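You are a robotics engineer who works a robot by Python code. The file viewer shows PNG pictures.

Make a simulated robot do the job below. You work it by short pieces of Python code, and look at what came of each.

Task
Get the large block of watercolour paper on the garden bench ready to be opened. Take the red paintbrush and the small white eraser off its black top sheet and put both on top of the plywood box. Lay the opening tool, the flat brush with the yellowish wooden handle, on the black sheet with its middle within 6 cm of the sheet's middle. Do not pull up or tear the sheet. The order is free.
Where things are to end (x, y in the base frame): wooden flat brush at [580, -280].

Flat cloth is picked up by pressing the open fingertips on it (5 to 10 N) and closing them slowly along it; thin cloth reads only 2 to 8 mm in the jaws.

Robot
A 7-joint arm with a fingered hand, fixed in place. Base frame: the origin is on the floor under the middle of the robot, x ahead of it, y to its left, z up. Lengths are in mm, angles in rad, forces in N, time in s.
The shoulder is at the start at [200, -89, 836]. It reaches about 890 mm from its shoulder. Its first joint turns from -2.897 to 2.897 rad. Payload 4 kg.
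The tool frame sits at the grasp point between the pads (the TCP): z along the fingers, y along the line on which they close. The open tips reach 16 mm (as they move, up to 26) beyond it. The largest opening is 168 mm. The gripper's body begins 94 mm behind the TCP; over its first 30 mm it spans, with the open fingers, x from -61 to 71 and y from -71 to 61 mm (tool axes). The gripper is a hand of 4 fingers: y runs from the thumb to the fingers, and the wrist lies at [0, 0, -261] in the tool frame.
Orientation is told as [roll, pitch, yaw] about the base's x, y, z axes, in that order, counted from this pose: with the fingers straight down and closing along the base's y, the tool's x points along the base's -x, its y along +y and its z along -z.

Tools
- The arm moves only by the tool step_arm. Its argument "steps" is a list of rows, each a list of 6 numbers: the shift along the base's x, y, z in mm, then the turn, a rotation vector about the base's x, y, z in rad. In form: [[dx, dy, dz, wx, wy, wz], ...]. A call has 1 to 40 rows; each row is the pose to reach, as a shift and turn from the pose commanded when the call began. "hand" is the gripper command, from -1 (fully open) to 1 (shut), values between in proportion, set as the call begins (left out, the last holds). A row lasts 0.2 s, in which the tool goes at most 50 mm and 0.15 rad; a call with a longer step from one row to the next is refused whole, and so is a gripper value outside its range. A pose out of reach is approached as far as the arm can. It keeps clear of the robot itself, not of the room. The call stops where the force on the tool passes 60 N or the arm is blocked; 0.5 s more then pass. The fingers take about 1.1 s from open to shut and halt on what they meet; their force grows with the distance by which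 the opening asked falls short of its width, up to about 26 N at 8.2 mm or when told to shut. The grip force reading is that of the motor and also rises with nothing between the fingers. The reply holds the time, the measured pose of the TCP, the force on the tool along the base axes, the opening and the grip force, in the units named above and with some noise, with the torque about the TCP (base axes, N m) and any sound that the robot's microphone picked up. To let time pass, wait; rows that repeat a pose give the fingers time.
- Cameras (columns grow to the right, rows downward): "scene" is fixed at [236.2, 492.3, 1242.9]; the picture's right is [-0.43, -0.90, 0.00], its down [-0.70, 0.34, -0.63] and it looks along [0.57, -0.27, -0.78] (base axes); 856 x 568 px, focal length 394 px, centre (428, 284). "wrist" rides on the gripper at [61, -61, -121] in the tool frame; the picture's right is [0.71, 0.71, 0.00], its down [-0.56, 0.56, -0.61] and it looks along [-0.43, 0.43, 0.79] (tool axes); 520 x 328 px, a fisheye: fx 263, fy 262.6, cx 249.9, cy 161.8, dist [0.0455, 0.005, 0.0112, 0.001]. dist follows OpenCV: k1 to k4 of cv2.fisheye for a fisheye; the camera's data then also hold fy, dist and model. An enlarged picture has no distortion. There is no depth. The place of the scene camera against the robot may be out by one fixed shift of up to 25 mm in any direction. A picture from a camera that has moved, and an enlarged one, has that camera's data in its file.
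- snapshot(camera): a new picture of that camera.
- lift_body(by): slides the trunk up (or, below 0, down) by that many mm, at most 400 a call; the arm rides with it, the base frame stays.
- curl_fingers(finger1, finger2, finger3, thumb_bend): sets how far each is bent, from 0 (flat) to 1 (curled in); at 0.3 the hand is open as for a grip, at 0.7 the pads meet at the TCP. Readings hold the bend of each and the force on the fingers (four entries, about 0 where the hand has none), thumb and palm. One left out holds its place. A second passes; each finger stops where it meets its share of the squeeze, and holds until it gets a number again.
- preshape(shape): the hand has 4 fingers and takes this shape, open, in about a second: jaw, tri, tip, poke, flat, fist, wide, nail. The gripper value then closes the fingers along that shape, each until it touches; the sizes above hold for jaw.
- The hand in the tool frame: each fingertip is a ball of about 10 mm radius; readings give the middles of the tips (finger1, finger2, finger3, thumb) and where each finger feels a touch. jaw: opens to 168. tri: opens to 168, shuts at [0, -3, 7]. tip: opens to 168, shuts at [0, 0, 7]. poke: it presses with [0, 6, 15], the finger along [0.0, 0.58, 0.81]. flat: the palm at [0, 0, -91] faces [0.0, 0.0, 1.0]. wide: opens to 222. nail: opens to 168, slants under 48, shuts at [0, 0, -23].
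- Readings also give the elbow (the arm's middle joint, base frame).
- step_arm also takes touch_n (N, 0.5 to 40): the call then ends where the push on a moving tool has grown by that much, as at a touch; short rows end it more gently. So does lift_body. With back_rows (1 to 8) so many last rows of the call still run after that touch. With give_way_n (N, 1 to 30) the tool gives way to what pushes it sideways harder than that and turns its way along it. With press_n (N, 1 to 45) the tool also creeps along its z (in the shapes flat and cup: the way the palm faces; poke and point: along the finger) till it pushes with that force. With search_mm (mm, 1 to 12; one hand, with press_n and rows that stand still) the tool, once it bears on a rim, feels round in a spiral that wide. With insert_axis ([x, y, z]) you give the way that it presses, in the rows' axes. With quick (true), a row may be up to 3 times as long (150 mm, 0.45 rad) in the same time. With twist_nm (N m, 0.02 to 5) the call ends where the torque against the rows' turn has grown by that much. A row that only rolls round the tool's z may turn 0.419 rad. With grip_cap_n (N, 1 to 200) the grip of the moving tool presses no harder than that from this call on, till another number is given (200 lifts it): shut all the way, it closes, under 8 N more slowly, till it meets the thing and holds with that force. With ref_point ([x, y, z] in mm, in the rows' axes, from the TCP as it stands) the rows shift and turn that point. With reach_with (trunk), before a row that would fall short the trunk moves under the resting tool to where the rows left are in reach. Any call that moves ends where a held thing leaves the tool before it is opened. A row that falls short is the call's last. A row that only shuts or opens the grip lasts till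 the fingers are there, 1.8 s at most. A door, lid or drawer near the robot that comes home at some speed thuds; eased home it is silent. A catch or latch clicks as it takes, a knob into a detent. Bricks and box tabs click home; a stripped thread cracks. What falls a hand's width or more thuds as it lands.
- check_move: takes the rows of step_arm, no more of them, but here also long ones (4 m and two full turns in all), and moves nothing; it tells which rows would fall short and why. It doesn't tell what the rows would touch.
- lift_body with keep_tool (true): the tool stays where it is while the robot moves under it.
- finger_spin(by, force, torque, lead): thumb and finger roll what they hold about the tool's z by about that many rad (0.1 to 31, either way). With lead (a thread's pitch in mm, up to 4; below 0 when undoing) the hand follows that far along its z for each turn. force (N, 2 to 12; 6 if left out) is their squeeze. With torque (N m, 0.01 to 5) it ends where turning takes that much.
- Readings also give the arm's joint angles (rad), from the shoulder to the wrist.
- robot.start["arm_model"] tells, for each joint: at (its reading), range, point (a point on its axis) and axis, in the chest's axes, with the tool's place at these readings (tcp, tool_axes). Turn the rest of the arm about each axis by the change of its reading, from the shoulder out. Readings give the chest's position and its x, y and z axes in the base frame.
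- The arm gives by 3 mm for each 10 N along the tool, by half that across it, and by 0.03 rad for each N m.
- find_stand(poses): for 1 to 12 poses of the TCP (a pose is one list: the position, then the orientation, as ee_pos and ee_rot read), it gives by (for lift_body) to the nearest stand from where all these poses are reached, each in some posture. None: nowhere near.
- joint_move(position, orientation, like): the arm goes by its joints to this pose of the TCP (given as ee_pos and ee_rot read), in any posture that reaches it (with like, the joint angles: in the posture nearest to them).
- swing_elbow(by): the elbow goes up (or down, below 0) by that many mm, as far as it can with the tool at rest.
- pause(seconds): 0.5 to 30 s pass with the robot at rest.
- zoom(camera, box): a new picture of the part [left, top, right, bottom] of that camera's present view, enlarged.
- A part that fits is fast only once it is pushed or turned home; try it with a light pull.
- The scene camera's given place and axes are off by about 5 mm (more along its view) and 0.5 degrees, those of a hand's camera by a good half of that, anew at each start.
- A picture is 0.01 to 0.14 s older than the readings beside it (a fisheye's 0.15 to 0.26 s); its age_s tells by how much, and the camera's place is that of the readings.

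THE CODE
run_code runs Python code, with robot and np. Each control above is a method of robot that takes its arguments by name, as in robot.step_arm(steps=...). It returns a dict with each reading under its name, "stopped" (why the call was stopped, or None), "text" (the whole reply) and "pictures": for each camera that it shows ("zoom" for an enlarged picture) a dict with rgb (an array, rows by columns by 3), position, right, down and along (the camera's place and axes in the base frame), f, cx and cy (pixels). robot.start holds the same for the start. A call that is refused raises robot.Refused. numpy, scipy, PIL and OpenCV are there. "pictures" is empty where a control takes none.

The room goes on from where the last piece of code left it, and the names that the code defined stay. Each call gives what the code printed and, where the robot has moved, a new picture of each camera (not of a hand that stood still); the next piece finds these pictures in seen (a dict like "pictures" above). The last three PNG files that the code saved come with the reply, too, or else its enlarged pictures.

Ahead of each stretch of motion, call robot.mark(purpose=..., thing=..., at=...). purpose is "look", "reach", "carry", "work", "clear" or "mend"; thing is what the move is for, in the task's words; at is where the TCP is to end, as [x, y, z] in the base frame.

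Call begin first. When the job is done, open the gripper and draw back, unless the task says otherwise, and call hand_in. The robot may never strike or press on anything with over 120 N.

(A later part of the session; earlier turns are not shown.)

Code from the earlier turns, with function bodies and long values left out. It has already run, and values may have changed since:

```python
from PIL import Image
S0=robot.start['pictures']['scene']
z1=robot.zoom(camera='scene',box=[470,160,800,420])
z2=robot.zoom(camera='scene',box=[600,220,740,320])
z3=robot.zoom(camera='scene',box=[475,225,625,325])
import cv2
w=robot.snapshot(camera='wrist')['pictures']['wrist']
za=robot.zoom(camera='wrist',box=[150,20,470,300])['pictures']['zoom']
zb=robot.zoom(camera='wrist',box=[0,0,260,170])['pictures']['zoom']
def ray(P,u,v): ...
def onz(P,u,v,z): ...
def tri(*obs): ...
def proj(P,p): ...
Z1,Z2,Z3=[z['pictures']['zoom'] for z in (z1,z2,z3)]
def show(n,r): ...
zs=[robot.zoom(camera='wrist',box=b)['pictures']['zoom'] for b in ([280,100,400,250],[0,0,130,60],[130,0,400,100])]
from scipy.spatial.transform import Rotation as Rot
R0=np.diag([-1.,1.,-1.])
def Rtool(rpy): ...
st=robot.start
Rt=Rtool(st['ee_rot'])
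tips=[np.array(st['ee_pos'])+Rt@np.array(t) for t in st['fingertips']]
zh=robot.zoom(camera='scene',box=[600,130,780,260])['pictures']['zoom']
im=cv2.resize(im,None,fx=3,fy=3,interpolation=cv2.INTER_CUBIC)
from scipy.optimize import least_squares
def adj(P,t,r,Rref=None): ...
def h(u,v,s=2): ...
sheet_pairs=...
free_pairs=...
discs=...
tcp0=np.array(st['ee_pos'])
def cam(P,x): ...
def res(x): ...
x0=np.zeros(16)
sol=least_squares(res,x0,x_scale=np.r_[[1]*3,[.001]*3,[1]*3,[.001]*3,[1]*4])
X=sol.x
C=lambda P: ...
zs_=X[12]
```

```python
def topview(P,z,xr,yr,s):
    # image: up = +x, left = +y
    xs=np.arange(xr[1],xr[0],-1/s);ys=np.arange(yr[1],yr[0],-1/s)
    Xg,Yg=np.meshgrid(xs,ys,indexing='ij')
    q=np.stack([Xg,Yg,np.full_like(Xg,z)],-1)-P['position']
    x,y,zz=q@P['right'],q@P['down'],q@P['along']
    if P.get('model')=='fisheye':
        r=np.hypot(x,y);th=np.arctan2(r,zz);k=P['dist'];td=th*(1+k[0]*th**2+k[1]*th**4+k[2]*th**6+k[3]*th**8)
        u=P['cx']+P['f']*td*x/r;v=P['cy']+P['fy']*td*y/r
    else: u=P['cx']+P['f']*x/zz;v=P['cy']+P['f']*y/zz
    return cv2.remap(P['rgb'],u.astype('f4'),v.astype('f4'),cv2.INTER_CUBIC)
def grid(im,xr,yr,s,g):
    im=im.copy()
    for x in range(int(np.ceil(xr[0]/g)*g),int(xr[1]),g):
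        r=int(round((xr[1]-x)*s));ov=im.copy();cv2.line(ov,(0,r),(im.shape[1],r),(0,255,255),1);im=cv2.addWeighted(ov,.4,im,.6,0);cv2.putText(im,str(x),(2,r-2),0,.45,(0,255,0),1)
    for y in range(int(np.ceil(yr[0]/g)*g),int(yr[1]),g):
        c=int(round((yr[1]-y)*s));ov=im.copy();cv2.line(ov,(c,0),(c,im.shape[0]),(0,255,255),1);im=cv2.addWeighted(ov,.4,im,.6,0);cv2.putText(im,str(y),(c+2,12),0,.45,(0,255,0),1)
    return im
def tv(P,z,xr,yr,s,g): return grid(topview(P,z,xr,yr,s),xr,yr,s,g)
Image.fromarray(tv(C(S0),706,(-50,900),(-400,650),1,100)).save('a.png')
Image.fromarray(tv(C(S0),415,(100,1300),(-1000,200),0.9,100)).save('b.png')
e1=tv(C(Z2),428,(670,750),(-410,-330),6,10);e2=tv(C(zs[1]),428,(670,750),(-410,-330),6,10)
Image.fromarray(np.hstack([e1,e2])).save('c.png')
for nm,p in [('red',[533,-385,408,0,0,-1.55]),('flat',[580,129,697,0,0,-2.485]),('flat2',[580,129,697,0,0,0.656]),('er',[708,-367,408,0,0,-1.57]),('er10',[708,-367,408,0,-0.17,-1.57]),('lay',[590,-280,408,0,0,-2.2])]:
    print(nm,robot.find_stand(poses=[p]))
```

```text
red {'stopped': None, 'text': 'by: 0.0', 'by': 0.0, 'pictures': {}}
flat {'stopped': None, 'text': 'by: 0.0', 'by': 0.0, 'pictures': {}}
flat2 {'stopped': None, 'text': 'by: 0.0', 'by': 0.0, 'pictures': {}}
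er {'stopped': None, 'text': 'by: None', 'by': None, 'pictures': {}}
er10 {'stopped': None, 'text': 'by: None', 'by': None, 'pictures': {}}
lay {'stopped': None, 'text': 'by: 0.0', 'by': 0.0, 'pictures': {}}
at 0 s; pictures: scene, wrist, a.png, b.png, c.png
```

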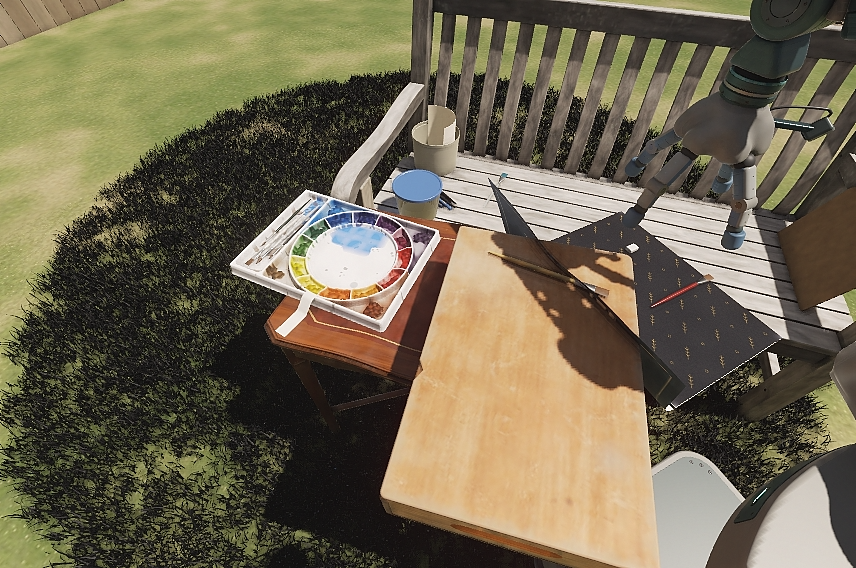

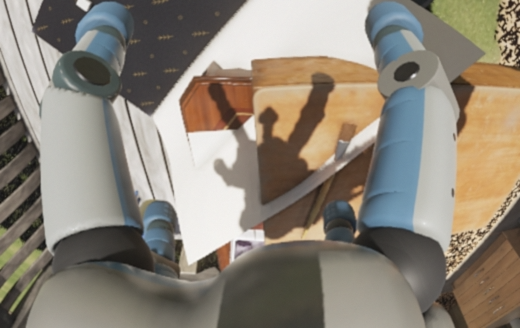

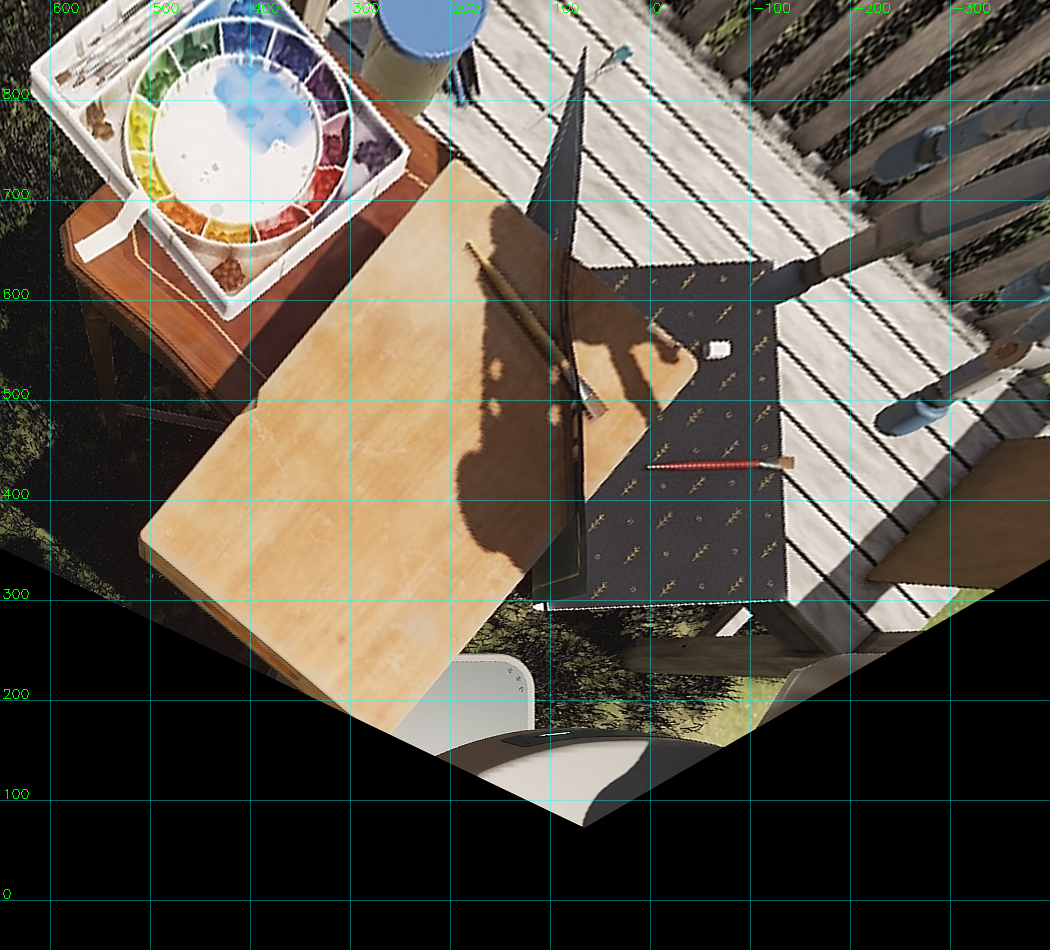

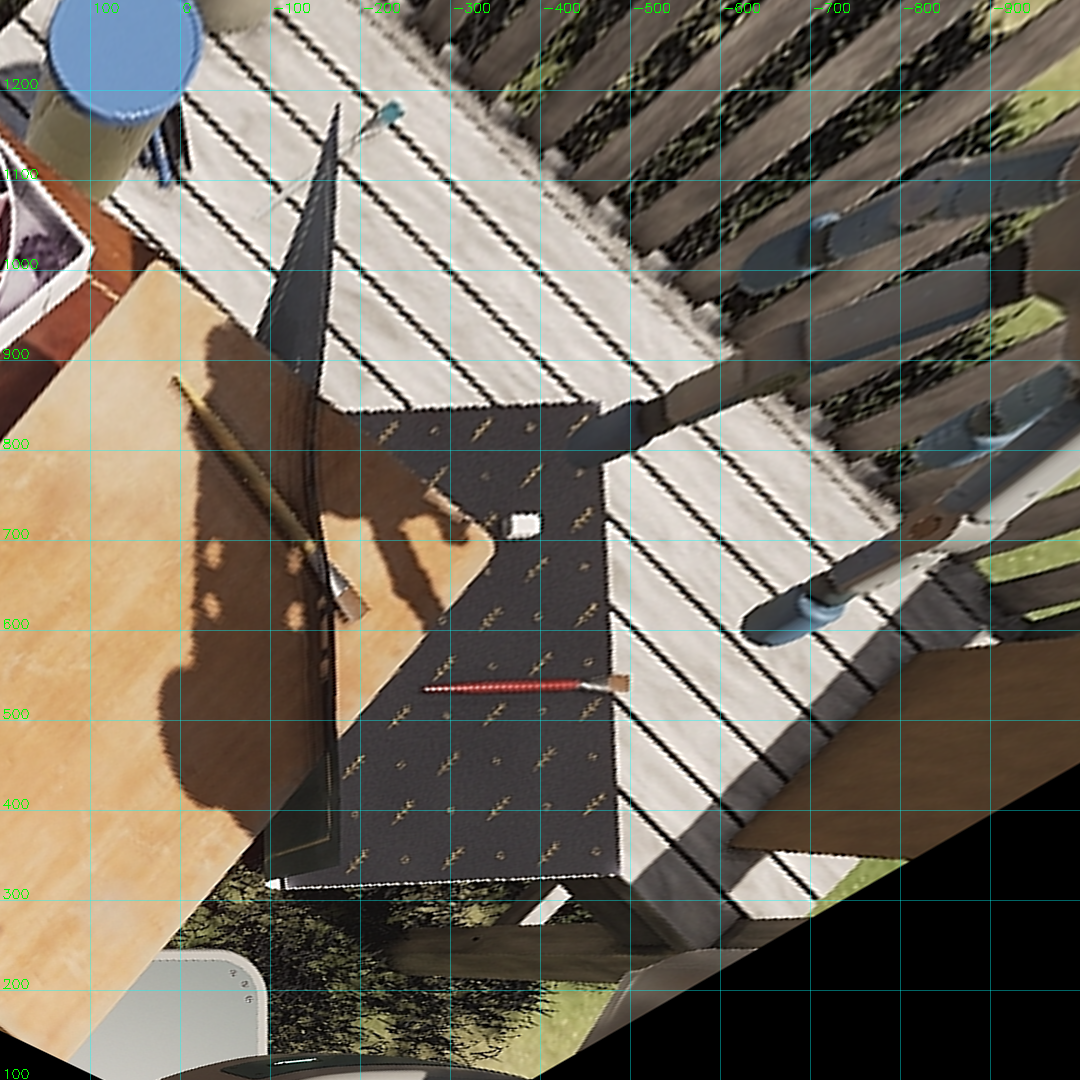

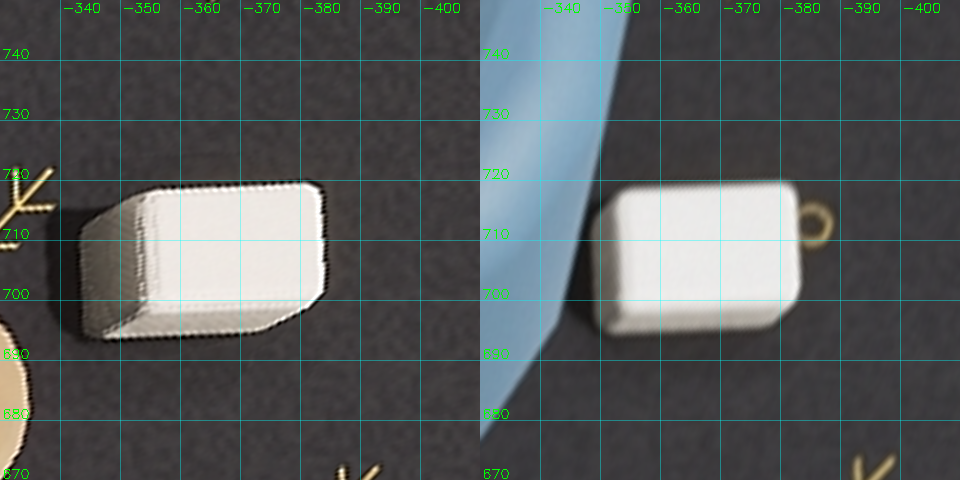

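```python
robot.mark(purpose='reach',thing='red paintbrush',at=[533,-385,408])
r=robot.preshape(shape='nail');print(r['text'])
```

```text
time_s: 0.9
ee_pos: [522.6, -68.2, 839.7]
ee_rot: [0.001, 0.0, 0.002]
ft_force: [-0.6, 0.6, 0.3]
moment: [-0.01, -0.02, 0.03]
finger_gap: 168.0
grasp_force: 0.2
shape: nail
bend: [0.09, 0.3, 0.09, 0.3]
finger forces: [0.1, 0.0, 0.0, 0.1, 0.1, 0.1]
fingertips: [[119.7, -0.6, -8.9], [-0.7, 93.3, 6.7], [-119.7, 0.0, -8.3], [-0.1, -93.0, 7.0]]
joint angles: [0.564, -0.625, 0.033, 1.929, 0.0, 1.182, -1.51]
elbow: [243.1, -85.7, 1175.5]
trunk travel left (down, up): [-400.0, 190.0]
chest position: [-0.3, 0.0, 916.5]
chest axes: [[1.0, 0.0, 0.0], [0.0, 1.0, 0.0], [0.0, 0.0, 1.0]]
at 1 s; pictures: scene, wrist
```

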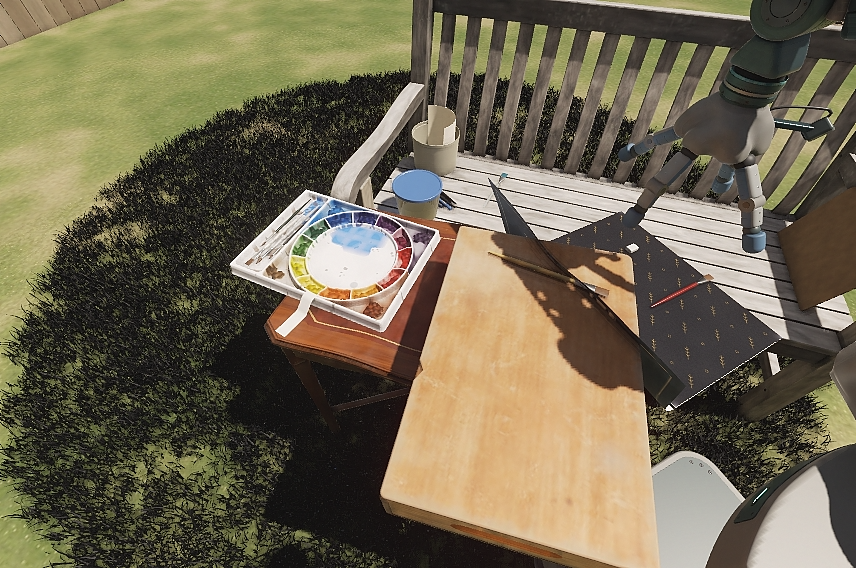

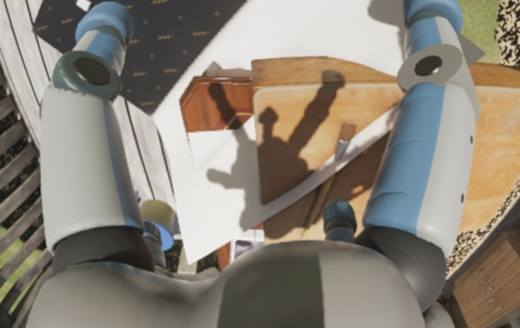

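```python
from scipy.spatial.transform import Slerp
from scipy.interpolate import BSpline
last=r
def curp(): return np.array(last['ee_pos'],float),Rot.from_euler('xyz',last['ee_rot'])
def yawR(a): return Rot.from_euler('z',a)
def path(ctrl,Rend=None,step=42,rstep=0.135,rspan=(0,1),p0=None,Rs=None):
    # smooth B-spline through control polygon, from the present pose
    if p0 is None: p0,Rs=curp()
    P=np.array([p0]+[np.array(c,float) for c in ctrl]);k=min(3,len(P)-1)
    t=np.r_[[0]*k,np.linspace(0,1,len(P)-k+1),[1]*k]
    pts=BSpline(t,P,k)(np.linspace(0,1,600));s=np.r_[0,np.cumsum(np.linalg.norm(np.diff(pts,axis=0),axis=1))];L=s[-1]
    rv=np.zeros(3) if Rend is None else (Rend*Rs.inv()).as_rotvec()
    for n in range(1,41):
        u=np.arange(1,n+1)/n; u=0.55*u+0.45*(3*u**2-2*u**3)
        q=np.stack([np.interp(u*L,s,pts[:,i]) for i in range(3)],1)-p0
        f=np.clip((u-rspan[0])/(rspan[1]-rspan[0]),0,1)
        rows=np.hstack([q,f[:,None]*rv]);d=np.diff(np.vstack([np.zeros(6),rows]),axis=0)
        if np.linalg.norm(d[:,:3],axis=1).max()<=step and np.linalg.norm(d[:,3:],axis=1).max()<=rstep: return rows.tolist()
    raise ValueError('too long')
def hv(gap): return 1-gap/84
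def brief(r):
    for k in('stopped','time_s','ee_pos','ee_rot','ft_force','moment','finger_gap','grasp_force','bend','finger forces','fingertips','joint angles','elbow','chest position'): print(k,r.get(k),end='; ')
    print(); 
    ex=[l for l in r['text'].split('\n') if l.split(':')[0] not in('time_s','ee_pos','ee_rot','ft_force','moment','finger_gap','grasp_force','bend','finger forces','fingertips','joint angles','elbow','chest position','shape','chest axes','trunk travel left (down, up)')]
    if ex: print('  >>',ex)
def go(rows,**k):
    global last
    last=robot.step_arm(steps=rows,**k);brief(last);return last
yred=np.deg2rad(-88.5)
rows=path([[526,-260,830],[533,-385,720],[533.5,-385,480]],yawR(yred),step=48,rspan=(0,0.85))
print(len(rows));c=robot.check_move(steps=rows);print(c['text'])
```

```text
17
every row is in reach
fingertips at the last pose, as now bent (base frame): [[531.0, -266.0, 491.0], [627.0, -383.0, 474.0], [537.0, -505.0, 491.0], [441.0, -388.0, 474.0]]
at 1 s; pictures: scene, wrist
```

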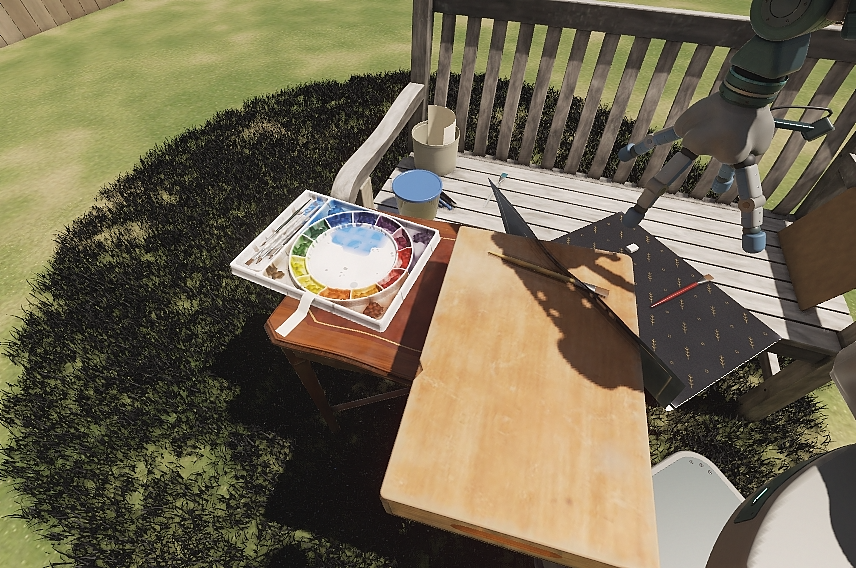

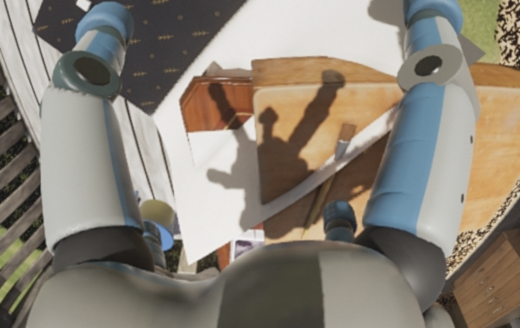

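```python
rows=path([[526,-260,830],[533,-385,720],[533.5,-385,465]],yawR(yred),step=48,rspan=(0,0.85))
go(rows,hand=hv(24))
H1=dict(last)
w1=robot.snapshot(camera='wrist')['pictures']['wrist']
w1z=robot.zoom(camera='wrist',box=[100,0,400,250])['pictures']['zoom']
Image.fromarray(w1z['rgb']).resize((1040,1040),Image.LANCZOS).save('a.png')
s1z=robot.zoom(camera='scene',box=[600,190,780,320])['pictures']['zoom']
Image.fromarray(s1z['rgb']).save('b.png')
```

```text
stopped None; time_s 4.8; ee_pos [533.4, -386.6, 465.2]; ee_rot [-0.002, 0.0, -1.542]; ft_force [-0.4, -0.6, -0.8]; moment [-0.01, -0.03, 0.01]; finger_gap 24.4; grasp_force 0.0; bend [0.04, 0.72, 0.04, 0.48]; finger forces [0.0, 0.0, 0.0, 0.0, 0.0, 0.1]; fingertips [[123.8, 0.5, -13.0], [0.0, 20.7, -22.5], [-122.9, 1.0, -13.4], [-0.2, -21.7, -23.4]]; joint angles [0.724, -0.058, 1.306, 1.278, 0.002, 0.56, -0.696]; elbow [389.2, -273.5, 950.4]; chest position [-0.3, -0.1, 916.6]; 
  >> ["joints allow a turn about the tool's z of: [3.84, -2.443]"]
at 5 s; pictures: scene, wrist, a.png, b.png
```

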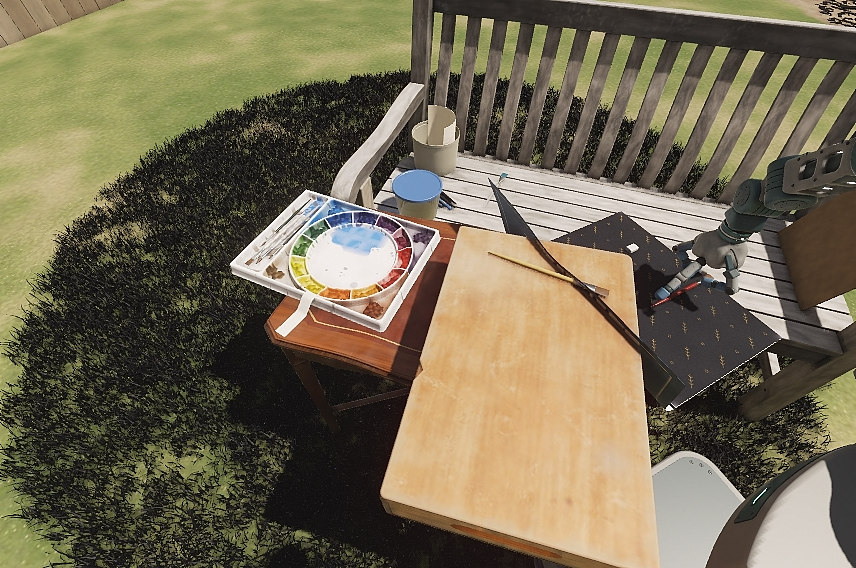

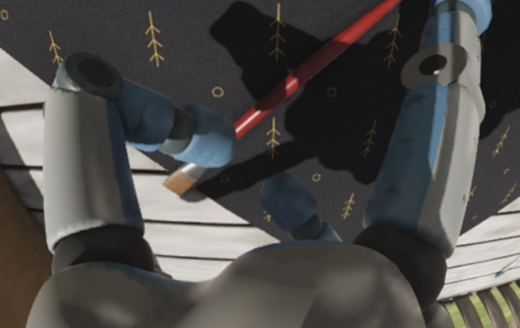

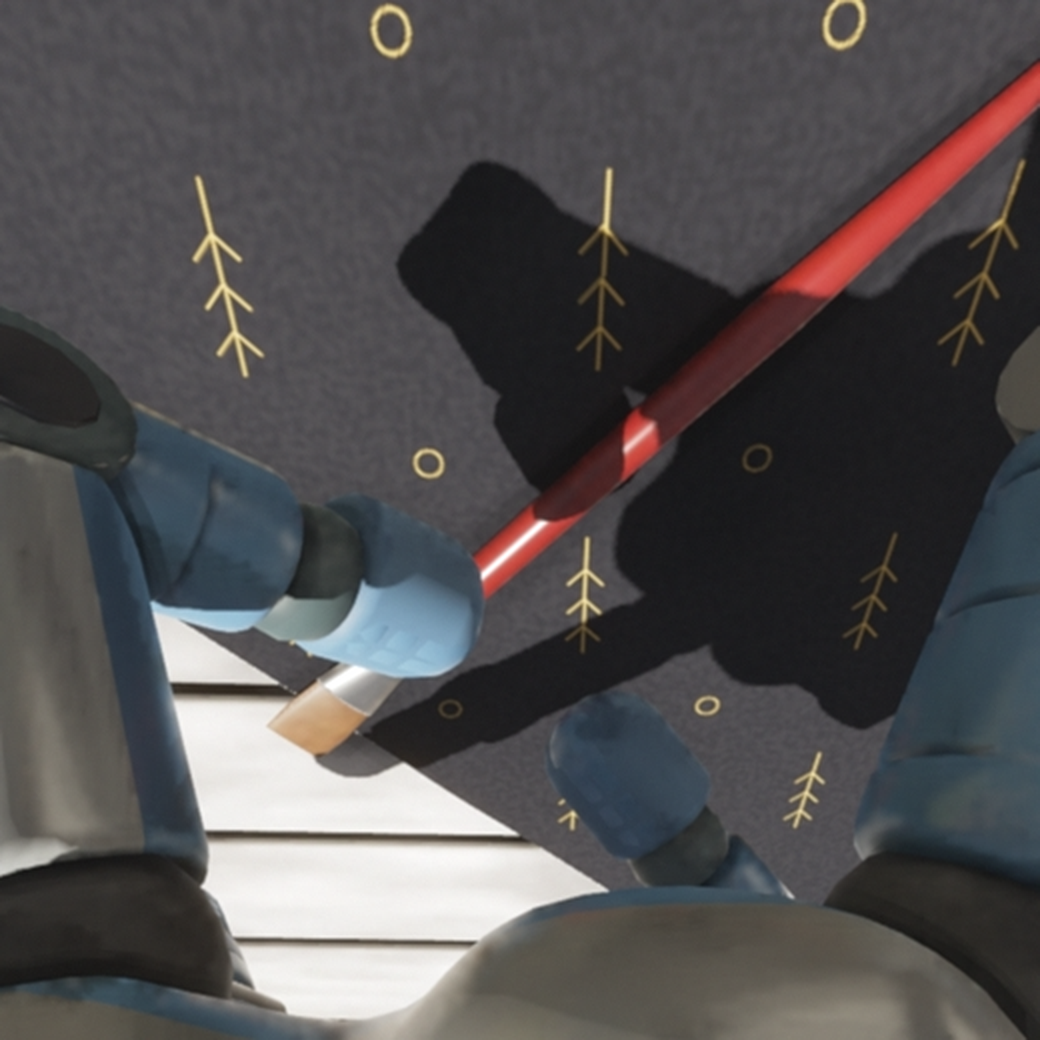

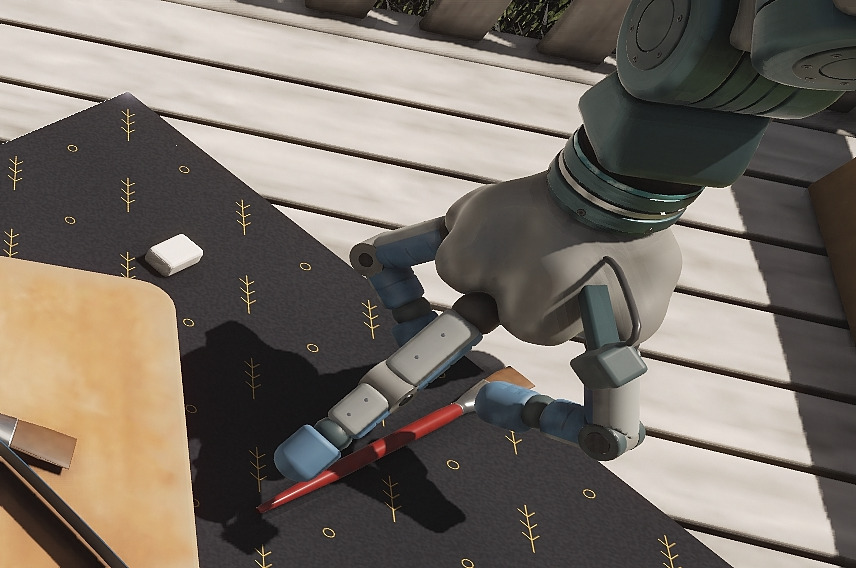

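```python
def CW(P,state): return adj(P,X[6:9],X[9:12],Rtool(state['ee_rot']))
print(w1z['position'],np.array(H1['ee_pos'])+Rtool(H1['ee_rot'])@np.array([61,-61,-121]))
for u,v in[(391,30),(844,24),(428,463),(757,458),(450,709),(707,705)]: print(onz(CW(w1z,H1),*h(u,v),X[12]))
print()
for u,v in [(557,315),(401,397),(574,434),(751,471),(412,522),(593,563),(391,282)]: print((u,v),onz(C(Z2),u,v,X[12]))
print('red',[onz(CW(w1z,H1),*h(u,v),X[12]+5.5) for u,v in[(1035,80),(900,205),(700,380),(520,545),(340,700),(293,742)]])
print('red width',np.linalg.norm(onz(CW(w1z,H1),*h(683,364),X[12]+5.5)-onz(CW(w1z,H1),*h(717,402),X[12]+5.5)))
```

```text
[ 471.4 -326.5  586.1] [ 470.9 -327.4  586.3]
[ 451.2 -336.7  418.3]
[ 504.7 -278.8  418.3]
[ 509.  -390.8  418.3]
[ 562.4 -332.3  418.3]
[ 567.3 -444.9  418.3]
[ 620.4 -386.2  418.3]

(557, 315) [ 562.  -449.8  418.3]
(401, 397) [ 557.3 -343.2  418.3]
(574, 434) [ 507.  -398.4  418.3]
(751, 471) [ 457.2 -453.9  418.3]
(412, 522) [ 502.8 -292.7  418.3]
(593, 563) [ 452.3 -347.6  418.3]
(391, 282) [ 611.9 -393.9  418.3]
red [array([ 533.3, -259.7,  423.8]), array([ 534.7, -285.2,  423.8]), array([ 535.7, -331.6,  423.8]), array([ 538.3, -387.9,  423.8]), array([ 539.4, -462.1,  423.8]), array([ 540.2, -486.5,  423.8])]
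red width 11.859662288470153
at 5 s; pictures: none, as the robot has not moved
```

```python
for P in (w,za,zb,*zs): P['Rt']=Rt
for P in (w1,w1z): P['Rt']=Rtool(H1['ee_rot'])
def cam(P,x): return adj(P,x[0:3],x[3:6]) if 'Rt' not in P else adj(P,x[6:9],x[9:12],P['Rt'])
sheet_pairs+= [((Z2,593,563),(w1z,*h(391,30))),((Z2,412,522),(w1z,*h(844,24))),((Z2,574,434),(w1z,*h(428,463))),((Z2,401,397),(w1z,*h(757,458))),((Z2,557,315),(w1z,*h(450,709))),((Z2,391,282),(w1z,*h(707,705))),
 ((zb,*h(745,94)),(w1z,*h(844,24))),((zb,*h(611,101)),(w1z,*h(757,458))),((zb,*h(478,107)),(w1z,*h(707,705)))]
xs_=np.r_[[1]*3,[.001]*3,[1]*3,[.001]*3,[1]*4]
sol=least_squares(res,X,x_scale=xs_);X=sol.x
print(X[0:3],X[3:6]*1000,X[6:9],X[9:12]*1000,X[12:],sol.cost);print(res(X))
print('sd',np.sqrt(np.diag(np.linalg.inv(sol.jac.T@sol.jac))))
C=lambda P:cam(P,X)
for a,b in free_pairs: show('',tri((C(a[0]),*a[1:]),(C(b[0]),*b[1:])))
show('eraser',tri((C(Z2),212,155),(C(zb),*h(457,305))))
show('box corner',tri((C(Z1),420,211),(C(za),297/2,348/2)))
print('red',[onz(C(w1z),*h(u,v),X[12]+5.5) for u,v in[(1035,80),(900,205),(700,380),(520,545),(340,700),(293,742)]])
print('red',[onz(C(Z2),u,v,X[12]+5.5) for u,v in[(321,493),(450,428),(583,360),(631,335),(665,318)]])
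print('red width',np.linalg.norm(onz(C(w1z),*h(683,364),X[12]+5.5)-onz(C(w1z),*h(717,402),X[12]+5.5)))
Image.fromarray(np.hstack([tv(C(w1z),X[12]+5.5,(490,580),(-500,-250),4,10)])).save('a.png')
Image.fromarray(np.hstack([tv(C(Z2),X[12]+5.5,(490,580),(-500,-250),4,10)])).save('b.png')
```

```text
[ 19.6  -5.6 -11.9] [-0.6 -3.4 -1.5] [-1.5  2.9 -0.3] [-4.4 -2.2 -2.2] [433.2  76.6  11.   52.9] 6.088270320206099
[ 1.3 -0.4 -0.8 -0.1 -0.5 -0.2 -0.6  1.2 -0.1 -1.1 -0.5 -0.5  0.6 -0.2
 -0.2  0.3 -0.  -0.1 -0.5 -0.9  0.1  0.2  0.1  0.5 -0.3  0.5 -0.3  0.4
  0.4 -0.   0.4 -0.4  0.5 -0.3 -0.4 -0.1 -0.1  0.3 -0.   0.   0.1  0.
 -0.  -0.2 -0.1  0.2  0.2 -0.2  0.4 -0.4 -0.2 -0.3  0.6  0.1  0.1  0.7
  0.8 -0.1 -0.2  0.3  0.1 -0.   0.1  0.1  0.1  0.  -0.2 -0.  -0.1 -0.
  0.1  0. ]
sd [2.2 2.1 3.1 0.  0.  0.  0.8 0.8 2.5 0.  0.  0.  2.6 0.6 0.8 2.7]
 [649.1 178.8 720.4] [0.3 0.3]
 [487.6  44.2 719.3] [0. 0.]
 [477.7  56.9 720. ] [0. 0.]
 [815.9  82.3 740.1] [0.4 0.4]
 [ 530.6 -254.1  440.1] [0.4 0.4]
eraser [ 703.7 -357.1  442.3] [1.1 1.1]
box corner [533.  -48.2 714.6] [0.3 0.3]
red [array([ 529.9, -267.5,  438.7]), array([ 531.2, -290.7,  438.7]), array([ 532.1, -332.9,  438.7]), array([ 534.6, -384.1,  438.7]), array([ 535.7, -451.8,  438.7]), array([ 536.4, -474.1,  438.7])]
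red [array([ 530.7, -255.4,  438.7]), array([ 532.4, -333.9,  438.7]), array([ 534.8, -419.2,  438.7]), array([ 535.9, -451.2,  438.7]), array([ 536.3, -473.9,  438.7])]
red width 10.81221579250035
at 5 s; pictures: a.png, b.png
```

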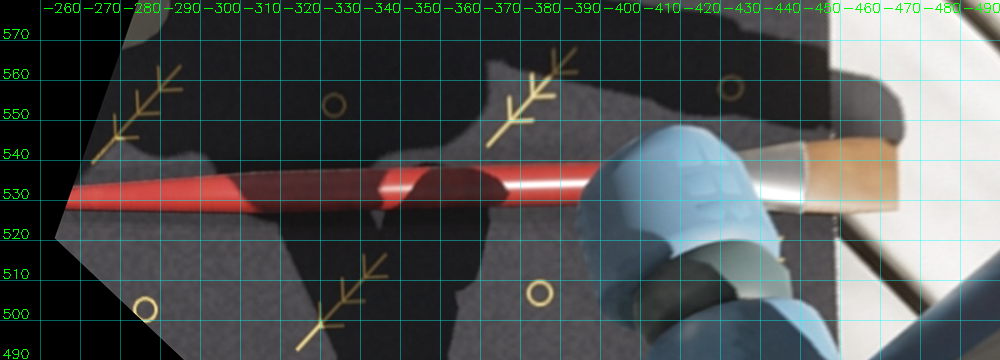

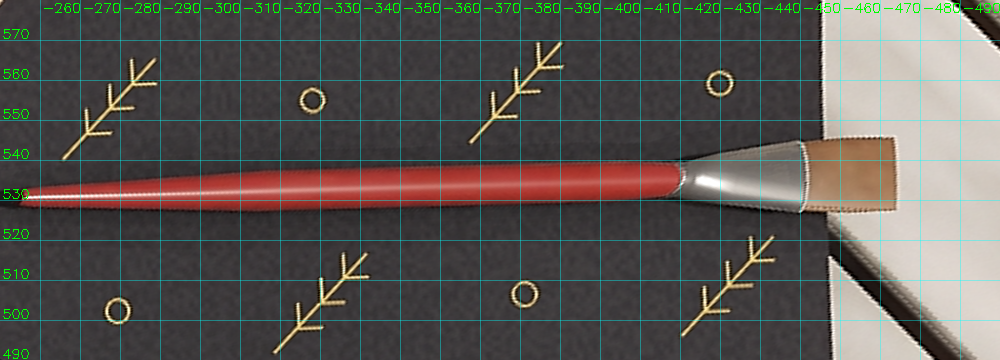

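```python
robot.mark(purpose='reach',thing='red paintbrush',at=[533.8,-372,453])
last=robot.preshape(shape='tip');brief(last)
p,_=curp();d=np.array([533.8,-372,466])-p
rows=[[*(d*f),0,0,0] for f in(0.25,0.5,0.75,1.0)]
go(rows,hand=hv(22))
H2=dict(last)
w2z=robot.zoom(camera='wrist',box=[150,20,380,250])['pictures']['zoom'];w2z['Rt']=Rtool(H2['ee_rot'])
im=cv2.resize(w2z['rgb'],None,fx=2,fy=2,interpolation=cv2.INTER_CUBIC)
def tipsW(s): return [np.array(s['ee_pos'])+Rtool(s['ee_rot'])@np.array(t) for t in s['fingertips']]
for t in tipsW(H2):
    q=(proj(C(w2z),t)+.5)*2; rr=2*10*w2z['f']/((t-w2z['position'])@w2z['along']);cv2.circle(im,(int(q[0]),int(q[1])),int(rr),(0,255,0),1)
Image.fromarray(im).save('a.png')
s2z=robot.zoom(camera='scene',box=[640,235,750,315])['pictures']['zoom']
Image.fromarray(s2z['rgb']).save('b.png')
print(tipsW(H2))
```

```text
stopped None; time_s 5.8; ee_pos [533.2, -386.8, 465.5]; ee_rot [0.0, 0.0, -1.542]; ft_force [0.5, -0.4, -0.1]; moment [0.01, 0.0, -0.01]; finger_gap 167.1; grasp_force 0.1; bend [0.04, 0.31, 0.04, 0.3]; finger forces [0.0, 0.0, 0.1, 0.0, 0.1, 0.0]; fingertips [[123.8, 0.5, -13.0], [0.3, 89.8, 8.6], [-122.9, 1.0, -13.4], [0.1, -90.7, 8.6]]; joint angles [0.726, -0.058, 1.304, 1.281, 0.002, 0.557, -0.696]; elbow [388.6, -274.0, 951.8]; chest position [-0.3, -0.1, 916.5]; 
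stopped None; time_s 7.1; ee_pos [533.8, -372.0, 467.3]; ee_rot [0.0, -0.002, -1.542]; ft_force [1.0, -0.2, 0.7]; moment [-0.02, 0.0, 0.0]; finger_gap 86.3; grasp_force 0.0; bend [0.04, 0.48, 0.04, 0.51]; finger forces [0.1, 0.0, 0.1, 0.1, 0.0, 0.0]; fingertips [[123.8, 0.5, -13.0], [0.0, 56.0, 7.8], [-122.9, 1.0, -13.4], [-0.1, -49.8, 6.6]]; joint angles [0.71, -0.065, 1.276, 1.342, 0.002, 0.522, -0.674]; elbow [395.6, -267.4, 956.1]; chest position [-0.3, -0.1, 916.5]; 
  >> ["joints allow a turn about the tool's z of: [3.84, -2.443]"]
[array([ 530.7, -248.2,  480.1]), array([ 589.8, -370.4,  459.5]), array([ 538.3, -494.8,  480.9]), array([ 484. , -373.5,  460.7])]
at 8 s; pictures: scene, wrist, a.png, b.png
```

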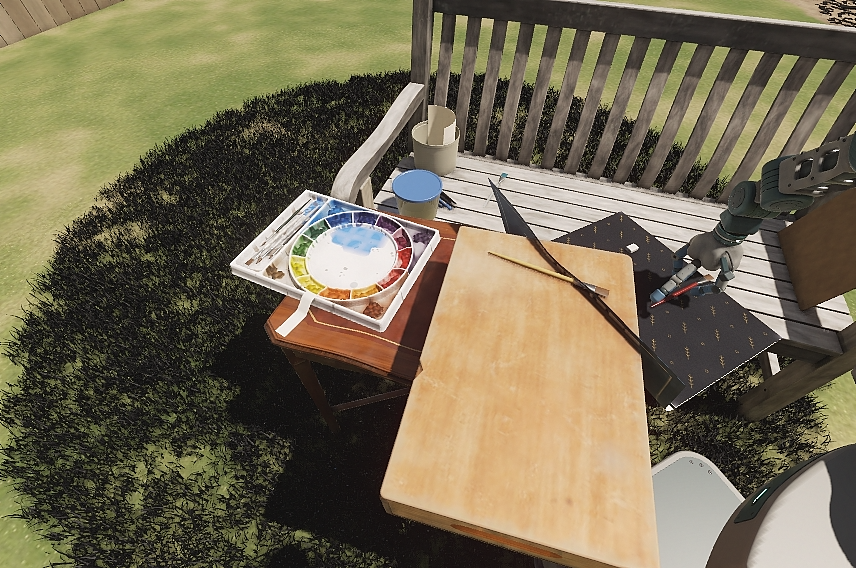

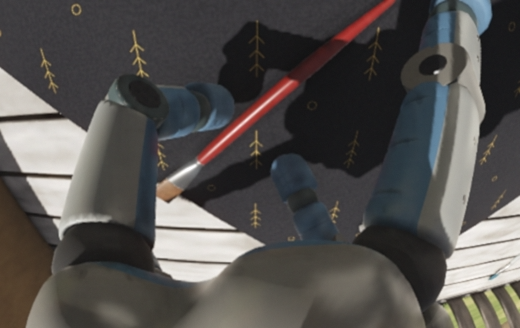

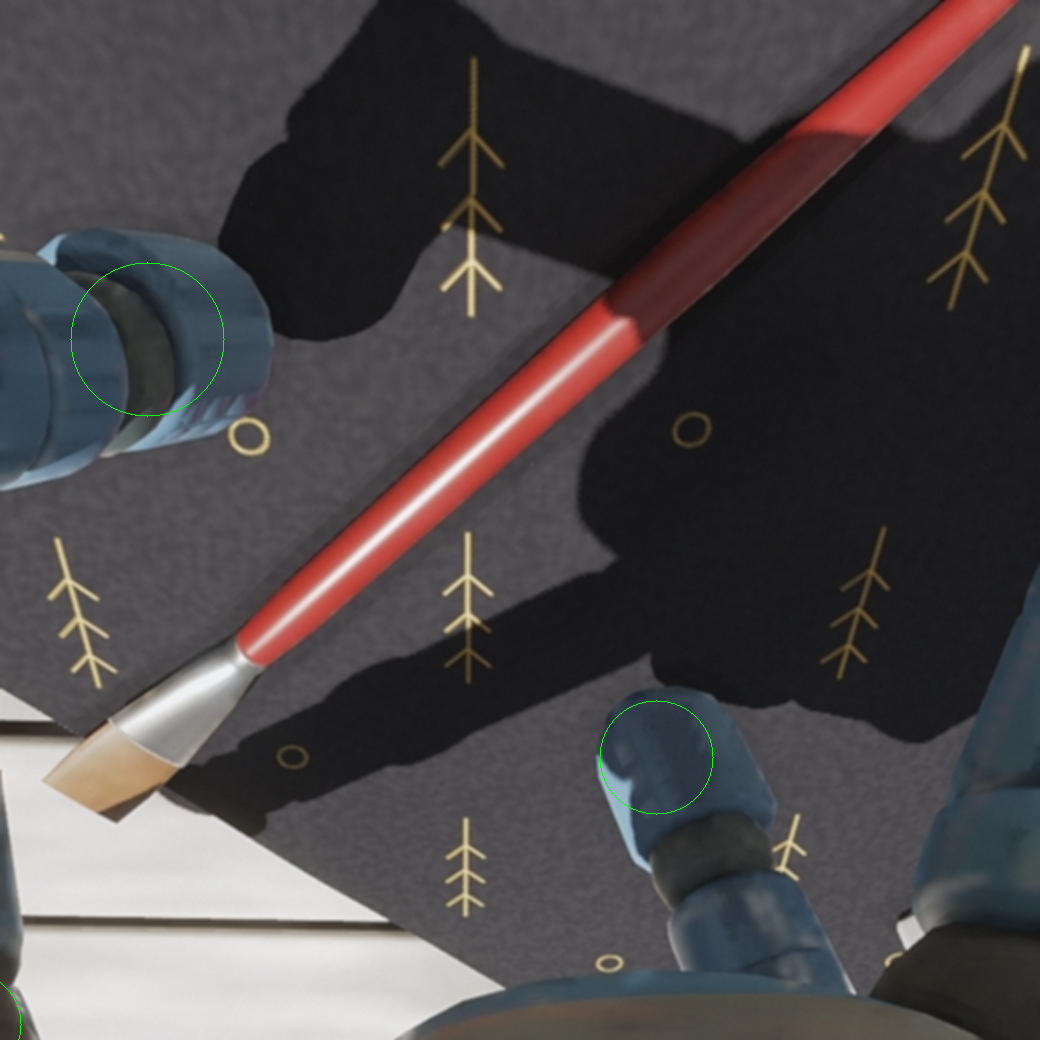

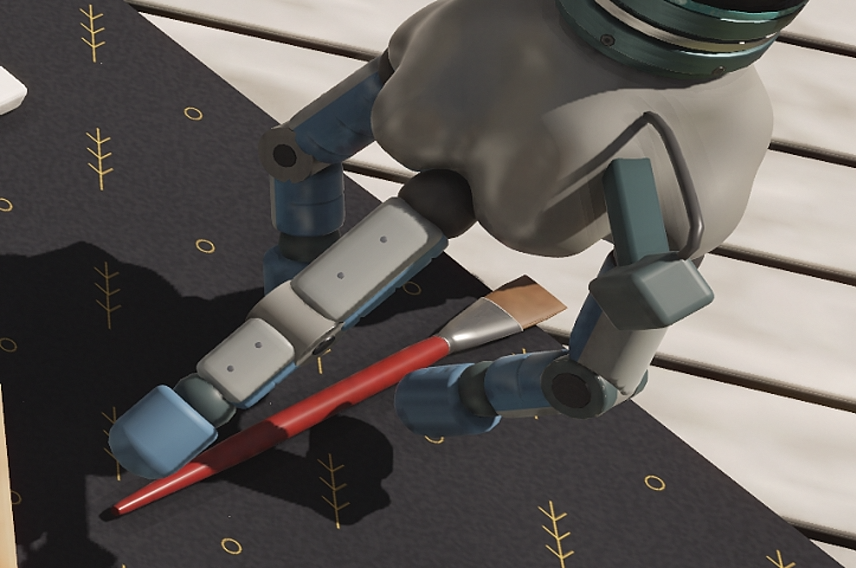

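```python
s=robot.snapshot(camera='wrist');print(s['text'],s.keys())
w2z=robot.zoom(camera='wrist',box=[150,20,380,250])['pictures']['zoom'];w2z['Rt']=Rtool(H2['ee_rot'])
print(w2z['position'])
im=cv2.resize(w2z['rgb'],None,fx=2,fy=2,interpolation=cv2.INTER_CUBIC)
for t in ([0,21,7],[0,-21,7]):
    t=np.array(H2['ee_pos'])+Rtool(H2['ee_rot'])@np.array(t)
    q=(proj(C(w2z),t)+.5)*2; rr=2*10*w2z['f']/((t-w2z['position'])@w2z['along']);cv2.circle(im,(int(q[0]),int(q[1])),int(rr),(0,255,0),1)
Image.fromarray(im).save('a.png')
s2z=robot.zoom(camera='scene',box=[640,235,750,315])['pictures']['zoom']
Image.fromarray(s2z['rgb']).save('b.png')
```

```text
taken dict_keys(['stopped', 'text', 'taken', 'pictures'])
[ 471.6 -311.3  587.7]
at 8 s; pictures: a.png, b.png
```

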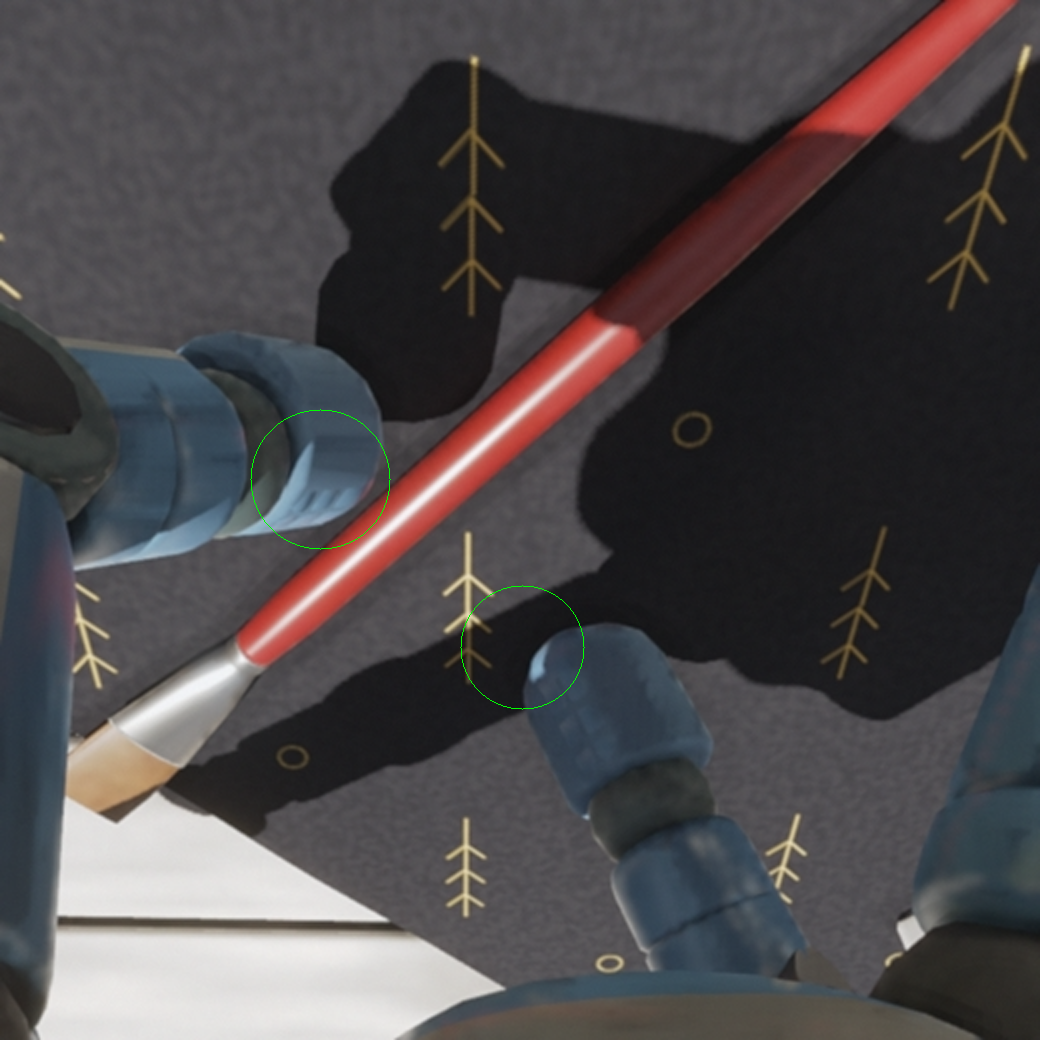

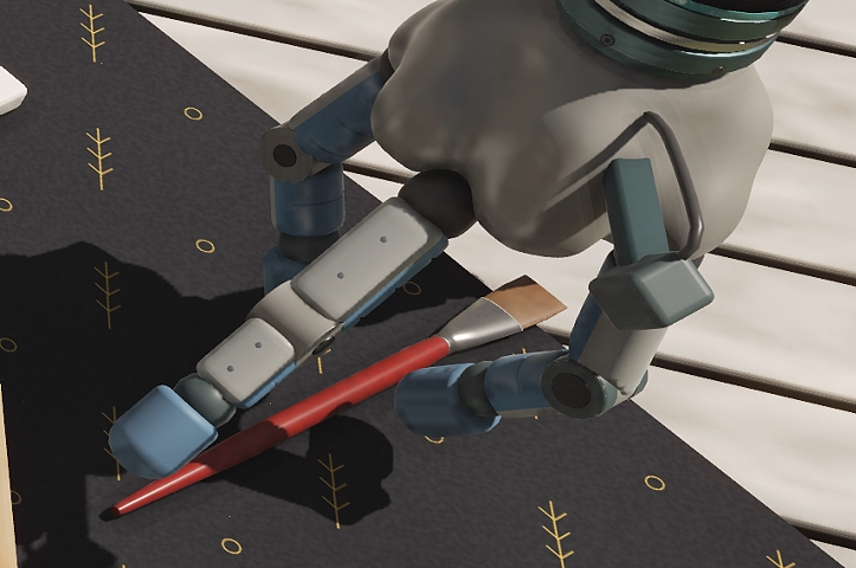

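```python
rows=[[0,0,-d,0,0,0] for d in (4,8,11,13,15,17,19,21,23)]
go(rows,touch_n=2)
H3=dict(last)
w3z=robot.zoom(camera='wrist',box=[150,20,380,250])['pictures']['zoom'];w3z['Rt']=Rtool(H3['ee_rot'])
im=cv2.resize(w3z['rgb'],None,fx=2,fy=2,interpolation=cv2.INTER_CUBIC)
def drawtips(im,P,s):
    for t in tipsW(s):
        q=(proj(C(P),t)+.5)*2; rr=2*10*P['f']/((t-P['position'])@P['along'])
        if rr>0: cv2.circle(im,(int(q[0]),int(q[1])),int(rr),(0,255,0),1)
drawtips(im,w3z,H3)
Image.fromarray(im).save('a.png')
s2z=robot.zoom(camera='scene',box=[640,235,750,315])['pictures']['zoom']
Image.fromarray(s2z['rgb']).save('b.png')
print(tipsW(H3))
```

```text
stopped stopped in row 8: the force on the tool changed by as much as was asked; the commanded pose now lies on the row's line, as far along as the tool got; time_s 10.0; ee_pos [534.0, -371.5, 450.7]; ee_rot [0.0, -0.002, -1.542]; ft_force [1.4, 0.7, 1.5]; moment [0.02, 0.03, 0.0]; finger_gap 22.5; grasp_force 0.1; bend [0.05, 0.65, 0.05, 0.65]; finger forces [0.0, 0.1, 0.1, 0.1, 1.4, 0.0]; fingertips [[123.8, 0.5, -13.0], [-0.5, 20.7, 5.5], [-122.9, 1.0, -13.4], [-0.3, -19.7, 7.0]]; joint angles [0.707, -0.061, 1.335, 1.29, 0.002, 0.517, -0.675]; elbow [398.5, -263.8, 941.4]; chest position [-0.3, 0.0, 916.5]; 
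  >> ['touch: [-, -, -, [1.0, -21.1, 18.0]]', "joints allow a turn about the tool's z of: [3.84, -2.443]", "stopped in row 8: the force on the tool changed by as much as was asked; the commanded pose now lies on the row's line, as far along as the tool got"]
[array([ 530.9, -247.7,  463.5]), array([ 554.7, -371.4,  445.2]), array([ 538.5, -494.3,  464.3]), array([ 514.3, -372.4,  443.7])]
at 10 s; pictures: scene, wrist, a.png, b.png
```

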